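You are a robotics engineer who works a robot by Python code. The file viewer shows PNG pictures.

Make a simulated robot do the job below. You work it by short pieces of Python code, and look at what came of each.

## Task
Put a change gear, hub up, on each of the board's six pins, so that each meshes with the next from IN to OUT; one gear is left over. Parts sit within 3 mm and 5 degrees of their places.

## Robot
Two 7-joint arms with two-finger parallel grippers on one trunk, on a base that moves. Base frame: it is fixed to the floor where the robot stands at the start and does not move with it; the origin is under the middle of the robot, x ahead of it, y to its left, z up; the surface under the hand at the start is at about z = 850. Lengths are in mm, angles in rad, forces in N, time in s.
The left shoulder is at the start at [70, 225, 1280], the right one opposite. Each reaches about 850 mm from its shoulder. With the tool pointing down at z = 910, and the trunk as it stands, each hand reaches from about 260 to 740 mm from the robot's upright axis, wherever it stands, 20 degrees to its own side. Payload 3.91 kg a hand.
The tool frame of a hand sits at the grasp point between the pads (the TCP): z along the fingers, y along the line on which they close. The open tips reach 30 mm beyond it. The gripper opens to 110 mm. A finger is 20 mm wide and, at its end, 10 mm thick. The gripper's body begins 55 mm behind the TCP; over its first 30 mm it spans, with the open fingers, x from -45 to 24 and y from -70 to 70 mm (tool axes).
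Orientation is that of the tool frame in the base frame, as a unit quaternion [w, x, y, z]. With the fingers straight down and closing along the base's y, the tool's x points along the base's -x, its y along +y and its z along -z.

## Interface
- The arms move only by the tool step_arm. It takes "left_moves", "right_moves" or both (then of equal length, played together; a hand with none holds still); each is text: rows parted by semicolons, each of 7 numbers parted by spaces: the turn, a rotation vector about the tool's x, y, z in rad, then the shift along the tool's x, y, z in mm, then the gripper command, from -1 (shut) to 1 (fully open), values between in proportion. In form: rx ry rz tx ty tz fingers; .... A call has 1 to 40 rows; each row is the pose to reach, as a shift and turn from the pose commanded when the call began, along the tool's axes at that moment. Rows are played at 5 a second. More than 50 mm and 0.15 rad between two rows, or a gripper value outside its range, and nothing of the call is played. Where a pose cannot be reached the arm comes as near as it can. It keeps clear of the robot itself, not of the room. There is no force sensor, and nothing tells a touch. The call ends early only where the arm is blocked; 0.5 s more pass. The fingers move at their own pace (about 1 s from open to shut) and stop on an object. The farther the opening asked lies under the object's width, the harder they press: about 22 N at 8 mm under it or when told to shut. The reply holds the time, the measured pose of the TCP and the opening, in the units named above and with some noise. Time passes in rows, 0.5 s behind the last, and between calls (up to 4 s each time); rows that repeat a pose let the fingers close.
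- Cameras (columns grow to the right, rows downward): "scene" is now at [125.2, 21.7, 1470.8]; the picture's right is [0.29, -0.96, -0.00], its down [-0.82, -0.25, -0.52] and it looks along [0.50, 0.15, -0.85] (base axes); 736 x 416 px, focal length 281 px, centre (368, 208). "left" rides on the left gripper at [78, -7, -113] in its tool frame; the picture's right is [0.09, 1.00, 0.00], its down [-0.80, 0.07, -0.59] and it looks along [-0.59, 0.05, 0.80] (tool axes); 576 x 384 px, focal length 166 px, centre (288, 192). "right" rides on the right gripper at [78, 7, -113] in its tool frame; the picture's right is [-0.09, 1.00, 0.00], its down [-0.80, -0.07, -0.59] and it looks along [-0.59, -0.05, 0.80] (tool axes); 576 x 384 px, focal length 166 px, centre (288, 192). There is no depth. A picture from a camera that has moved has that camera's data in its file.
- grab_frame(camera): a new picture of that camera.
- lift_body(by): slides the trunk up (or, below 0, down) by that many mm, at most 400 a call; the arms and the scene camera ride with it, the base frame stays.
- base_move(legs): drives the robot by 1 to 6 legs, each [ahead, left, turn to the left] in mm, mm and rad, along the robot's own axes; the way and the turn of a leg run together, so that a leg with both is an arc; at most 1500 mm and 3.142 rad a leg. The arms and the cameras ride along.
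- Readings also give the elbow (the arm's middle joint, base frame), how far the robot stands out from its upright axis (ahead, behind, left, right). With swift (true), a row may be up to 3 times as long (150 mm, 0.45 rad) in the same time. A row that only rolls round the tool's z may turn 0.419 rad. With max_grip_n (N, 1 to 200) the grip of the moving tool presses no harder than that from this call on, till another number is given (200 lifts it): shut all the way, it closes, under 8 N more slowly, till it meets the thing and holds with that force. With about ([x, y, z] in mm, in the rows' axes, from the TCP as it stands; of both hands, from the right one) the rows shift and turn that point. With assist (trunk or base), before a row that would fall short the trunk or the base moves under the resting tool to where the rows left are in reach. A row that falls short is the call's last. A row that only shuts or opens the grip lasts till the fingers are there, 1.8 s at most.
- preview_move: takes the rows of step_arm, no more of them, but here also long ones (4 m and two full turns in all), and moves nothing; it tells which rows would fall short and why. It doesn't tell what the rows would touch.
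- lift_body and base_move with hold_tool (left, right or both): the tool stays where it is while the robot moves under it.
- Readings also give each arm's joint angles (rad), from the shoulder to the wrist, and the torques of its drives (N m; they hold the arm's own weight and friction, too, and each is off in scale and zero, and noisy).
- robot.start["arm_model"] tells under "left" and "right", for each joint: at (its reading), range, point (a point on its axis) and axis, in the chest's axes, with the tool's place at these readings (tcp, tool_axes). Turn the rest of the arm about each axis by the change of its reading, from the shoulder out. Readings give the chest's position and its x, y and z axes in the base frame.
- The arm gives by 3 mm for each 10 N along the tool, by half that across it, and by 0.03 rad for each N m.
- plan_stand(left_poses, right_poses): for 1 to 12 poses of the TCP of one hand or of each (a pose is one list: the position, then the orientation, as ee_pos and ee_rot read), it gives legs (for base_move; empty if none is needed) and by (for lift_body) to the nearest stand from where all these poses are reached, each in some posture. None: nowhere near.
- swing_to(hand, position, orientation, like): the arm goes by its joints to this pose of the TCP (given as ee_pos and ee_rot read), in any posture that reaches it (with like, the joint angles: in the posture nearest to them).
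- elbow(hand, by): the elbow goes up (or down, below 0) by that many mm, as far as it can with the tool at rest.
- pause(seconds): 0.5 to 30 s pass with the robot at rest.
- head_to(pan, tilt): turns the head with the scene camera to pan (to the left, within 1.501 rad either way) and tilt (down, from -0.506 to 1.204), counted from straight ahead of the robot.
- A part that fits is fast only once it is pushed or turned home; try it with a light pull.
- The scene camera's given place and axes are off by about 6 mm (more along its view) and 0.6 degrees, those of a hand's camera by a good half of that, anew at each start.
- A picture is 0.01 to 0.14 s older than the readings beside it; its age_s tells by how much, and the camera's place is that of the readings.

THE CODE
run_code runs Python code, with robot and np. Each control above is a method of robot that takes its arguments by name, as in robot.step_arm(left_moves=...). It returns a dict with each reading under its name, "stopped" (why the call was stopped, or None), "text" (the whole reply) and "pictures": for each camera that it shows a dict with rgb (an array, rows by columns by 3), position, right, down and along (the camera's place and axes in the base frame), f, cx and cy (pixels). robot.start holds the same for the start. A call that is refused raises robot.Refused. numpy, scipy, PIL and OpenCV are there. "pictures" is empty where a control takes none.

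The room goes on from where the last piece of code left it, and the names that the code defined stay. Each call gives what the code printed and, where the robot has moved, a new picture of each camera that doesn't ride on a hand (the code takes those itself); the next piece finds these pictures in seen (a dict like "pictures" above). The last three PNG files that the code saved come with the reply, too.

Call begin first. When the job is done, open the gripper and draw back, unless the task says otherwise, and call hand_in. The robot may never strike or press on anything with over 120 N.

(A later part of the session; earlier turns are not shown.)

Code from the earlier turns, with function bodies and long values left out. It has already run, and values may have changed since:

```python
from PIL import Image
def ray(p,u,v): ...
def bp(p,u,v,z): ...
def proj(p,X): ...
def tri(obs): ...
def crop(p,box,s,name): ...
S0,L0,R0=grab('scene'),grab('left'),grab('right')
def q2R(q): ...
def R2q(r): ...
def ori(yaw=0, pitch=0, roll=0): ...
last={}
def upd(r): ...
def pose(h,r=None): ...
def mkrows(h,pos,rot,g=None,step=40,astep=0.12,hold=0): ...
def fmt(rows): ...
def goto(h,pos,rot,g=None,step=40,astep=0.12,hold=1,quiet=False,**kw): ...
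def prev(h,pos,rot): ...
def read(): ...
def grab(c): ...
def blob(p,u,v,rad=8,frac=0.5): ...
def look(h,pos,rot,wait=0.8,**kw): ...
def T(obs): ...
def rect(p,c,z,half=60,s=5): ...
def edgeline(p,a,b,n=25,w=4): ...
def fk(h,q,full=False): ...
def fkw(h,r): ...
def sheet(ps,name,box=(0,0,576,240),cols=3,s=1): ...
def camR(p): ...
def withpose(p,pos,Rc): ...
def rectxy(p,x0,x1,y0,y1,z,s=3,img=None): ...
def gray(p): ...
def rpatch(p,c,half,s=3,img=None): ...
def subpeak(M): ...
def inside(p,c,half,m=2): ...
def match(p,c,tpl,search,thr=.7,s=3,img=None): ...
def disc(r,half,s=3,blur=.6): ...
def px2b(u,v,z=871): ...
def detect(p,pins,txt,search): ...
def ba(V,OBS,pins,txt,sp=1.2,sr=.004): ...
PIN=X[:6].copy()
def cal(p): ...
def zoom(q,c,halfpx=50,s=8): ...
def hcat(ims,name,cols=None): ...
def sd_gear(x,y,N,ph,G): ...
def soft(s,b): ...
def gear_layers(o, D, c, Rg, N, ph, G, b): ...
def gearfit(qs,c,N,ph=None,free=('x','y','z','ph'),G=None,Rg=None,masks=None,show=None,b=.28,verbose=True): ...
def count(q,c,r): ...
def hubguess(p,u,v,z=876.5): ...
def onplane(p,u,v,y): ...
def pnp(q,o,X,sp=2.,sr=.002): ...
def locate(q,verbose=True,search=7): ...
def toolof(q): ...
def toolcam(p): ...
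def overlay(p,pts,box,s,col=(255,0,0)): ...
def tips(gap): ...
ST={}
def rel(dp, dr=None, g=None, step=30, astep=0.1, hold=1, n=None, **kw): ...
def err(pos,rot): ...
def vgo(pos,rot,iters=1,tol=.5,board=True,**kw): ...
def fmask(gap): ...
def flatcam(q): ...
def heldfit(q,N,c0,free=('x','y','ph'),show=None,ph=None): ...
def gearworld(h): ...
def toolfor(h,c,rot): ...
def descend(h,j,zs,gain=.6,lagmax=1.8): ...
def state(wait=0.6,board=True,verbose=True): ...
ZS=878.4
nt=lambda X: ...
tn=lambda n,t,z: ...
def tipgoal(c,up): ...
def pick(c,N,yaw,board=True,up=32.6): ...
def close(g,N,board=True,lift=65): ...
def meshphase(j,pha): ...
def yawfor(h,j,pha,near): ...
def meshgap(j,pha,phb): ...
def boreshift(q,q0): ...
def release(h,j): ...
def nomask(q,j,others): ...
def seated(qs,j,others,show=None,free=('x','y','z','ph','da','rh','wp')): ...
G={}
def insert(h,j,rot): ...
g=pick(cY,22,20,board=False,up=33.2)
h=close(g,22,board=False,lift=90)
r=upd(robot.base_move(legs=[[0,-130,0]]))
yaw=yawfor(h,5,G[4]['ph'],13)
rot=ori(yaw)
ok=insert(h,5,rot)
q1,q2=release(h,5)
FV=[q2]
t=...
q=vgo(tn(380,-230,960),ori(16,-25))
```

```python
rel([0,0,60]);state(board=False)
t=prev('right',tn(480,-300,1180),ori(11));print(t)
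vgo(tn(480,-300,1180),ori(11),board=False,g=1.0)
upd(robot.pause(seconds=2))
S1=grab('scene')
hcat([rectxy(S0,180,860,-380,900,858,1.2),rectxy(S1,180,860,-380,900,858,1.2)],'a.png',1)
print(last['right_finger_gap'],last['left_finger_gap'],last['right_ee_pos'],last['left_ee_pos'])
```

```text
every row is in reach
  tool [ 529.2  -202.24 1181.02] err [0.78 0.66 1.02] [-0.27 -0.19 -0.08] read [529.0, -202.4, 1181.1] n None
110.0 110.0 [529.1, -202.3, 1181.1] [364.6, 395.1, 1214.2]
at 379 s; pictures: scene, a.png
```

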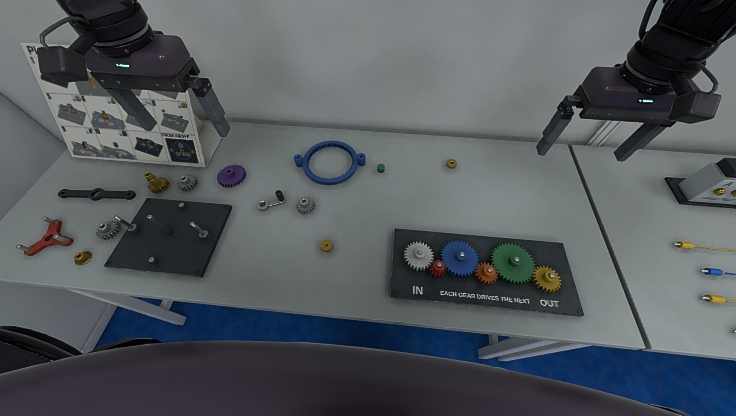

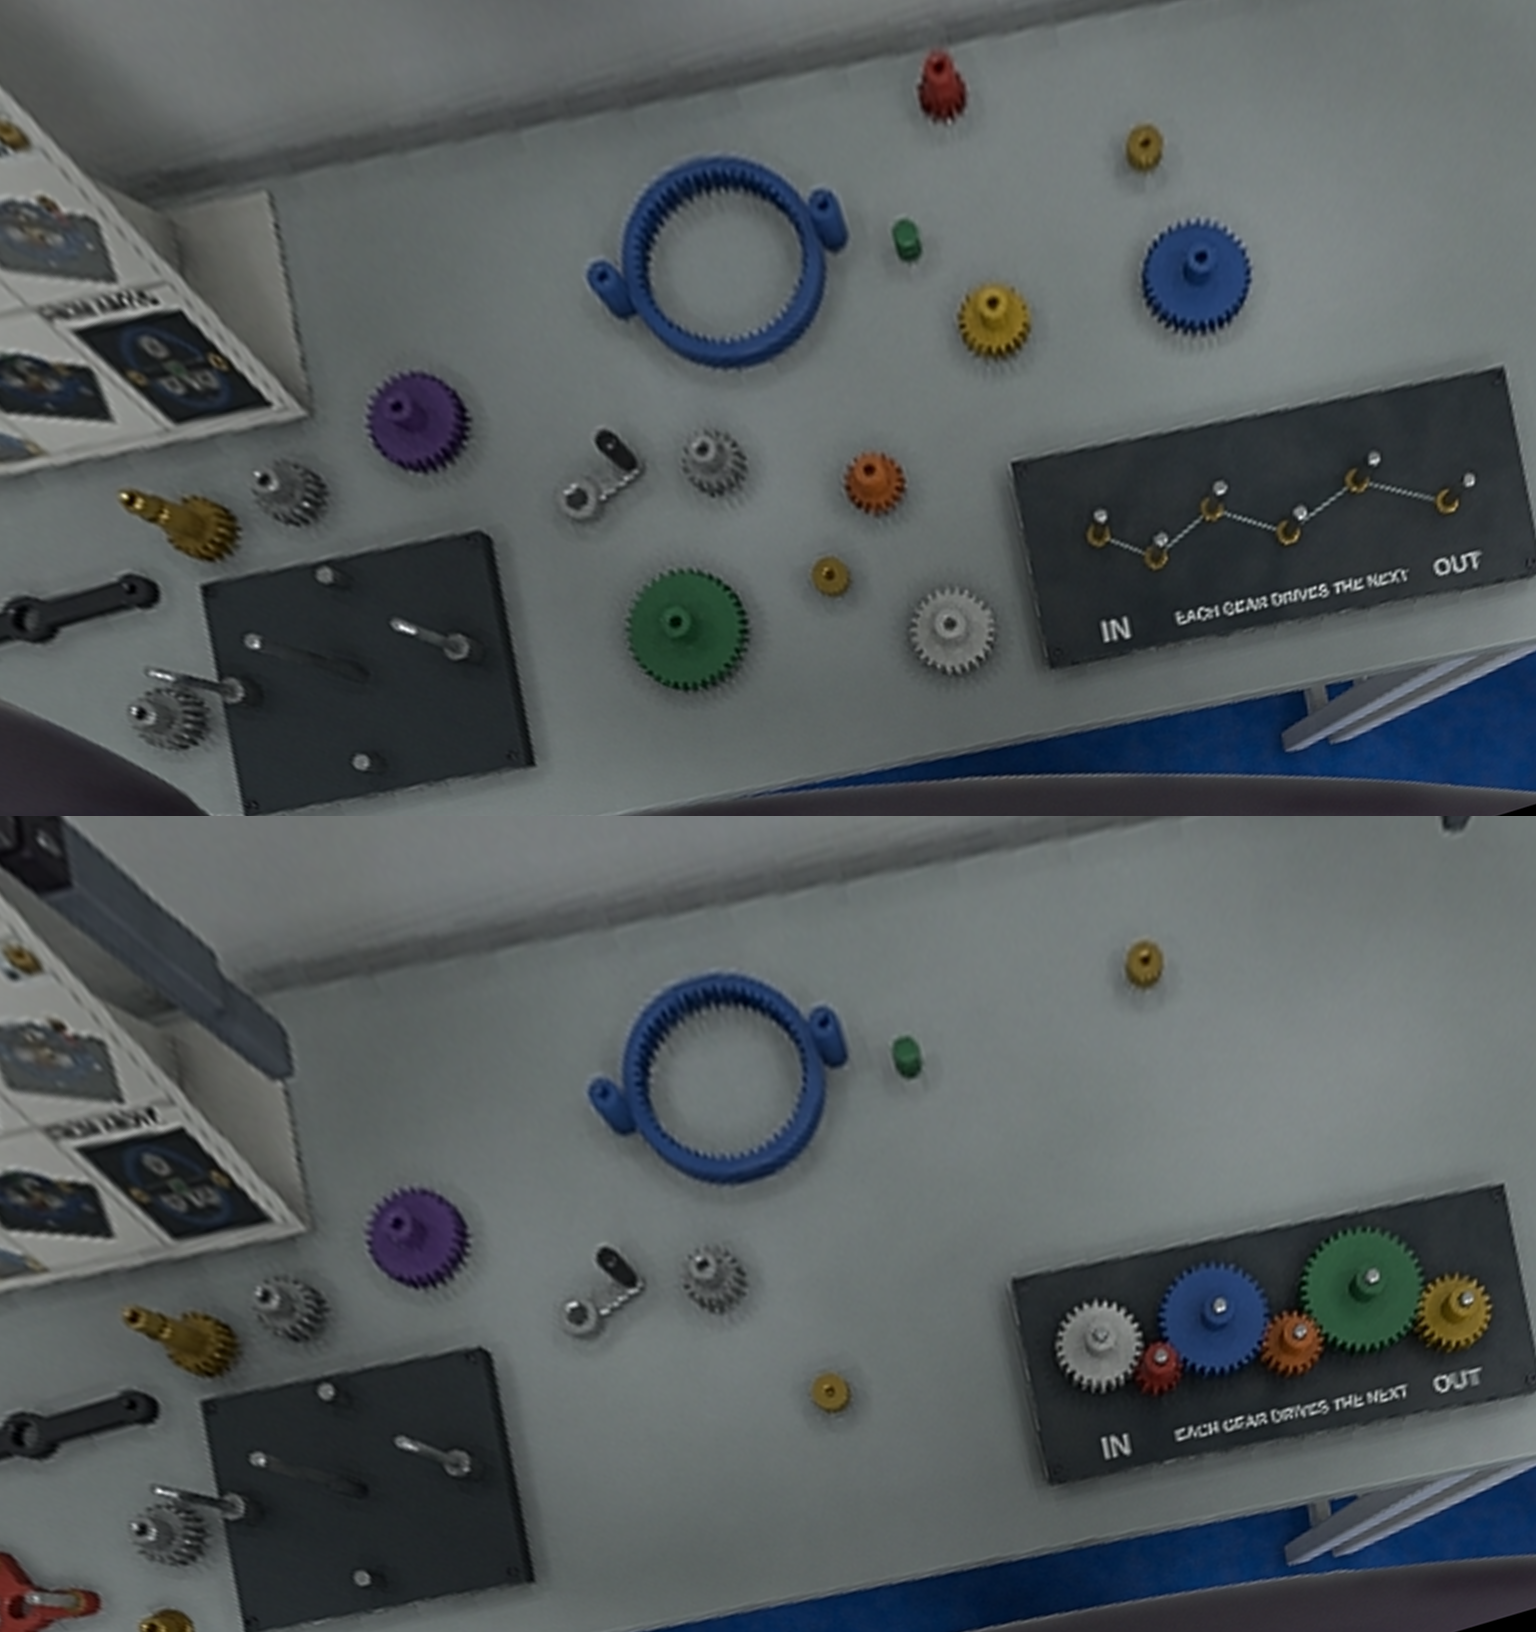

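Request:
hand_in()

```text
Handed in.
```

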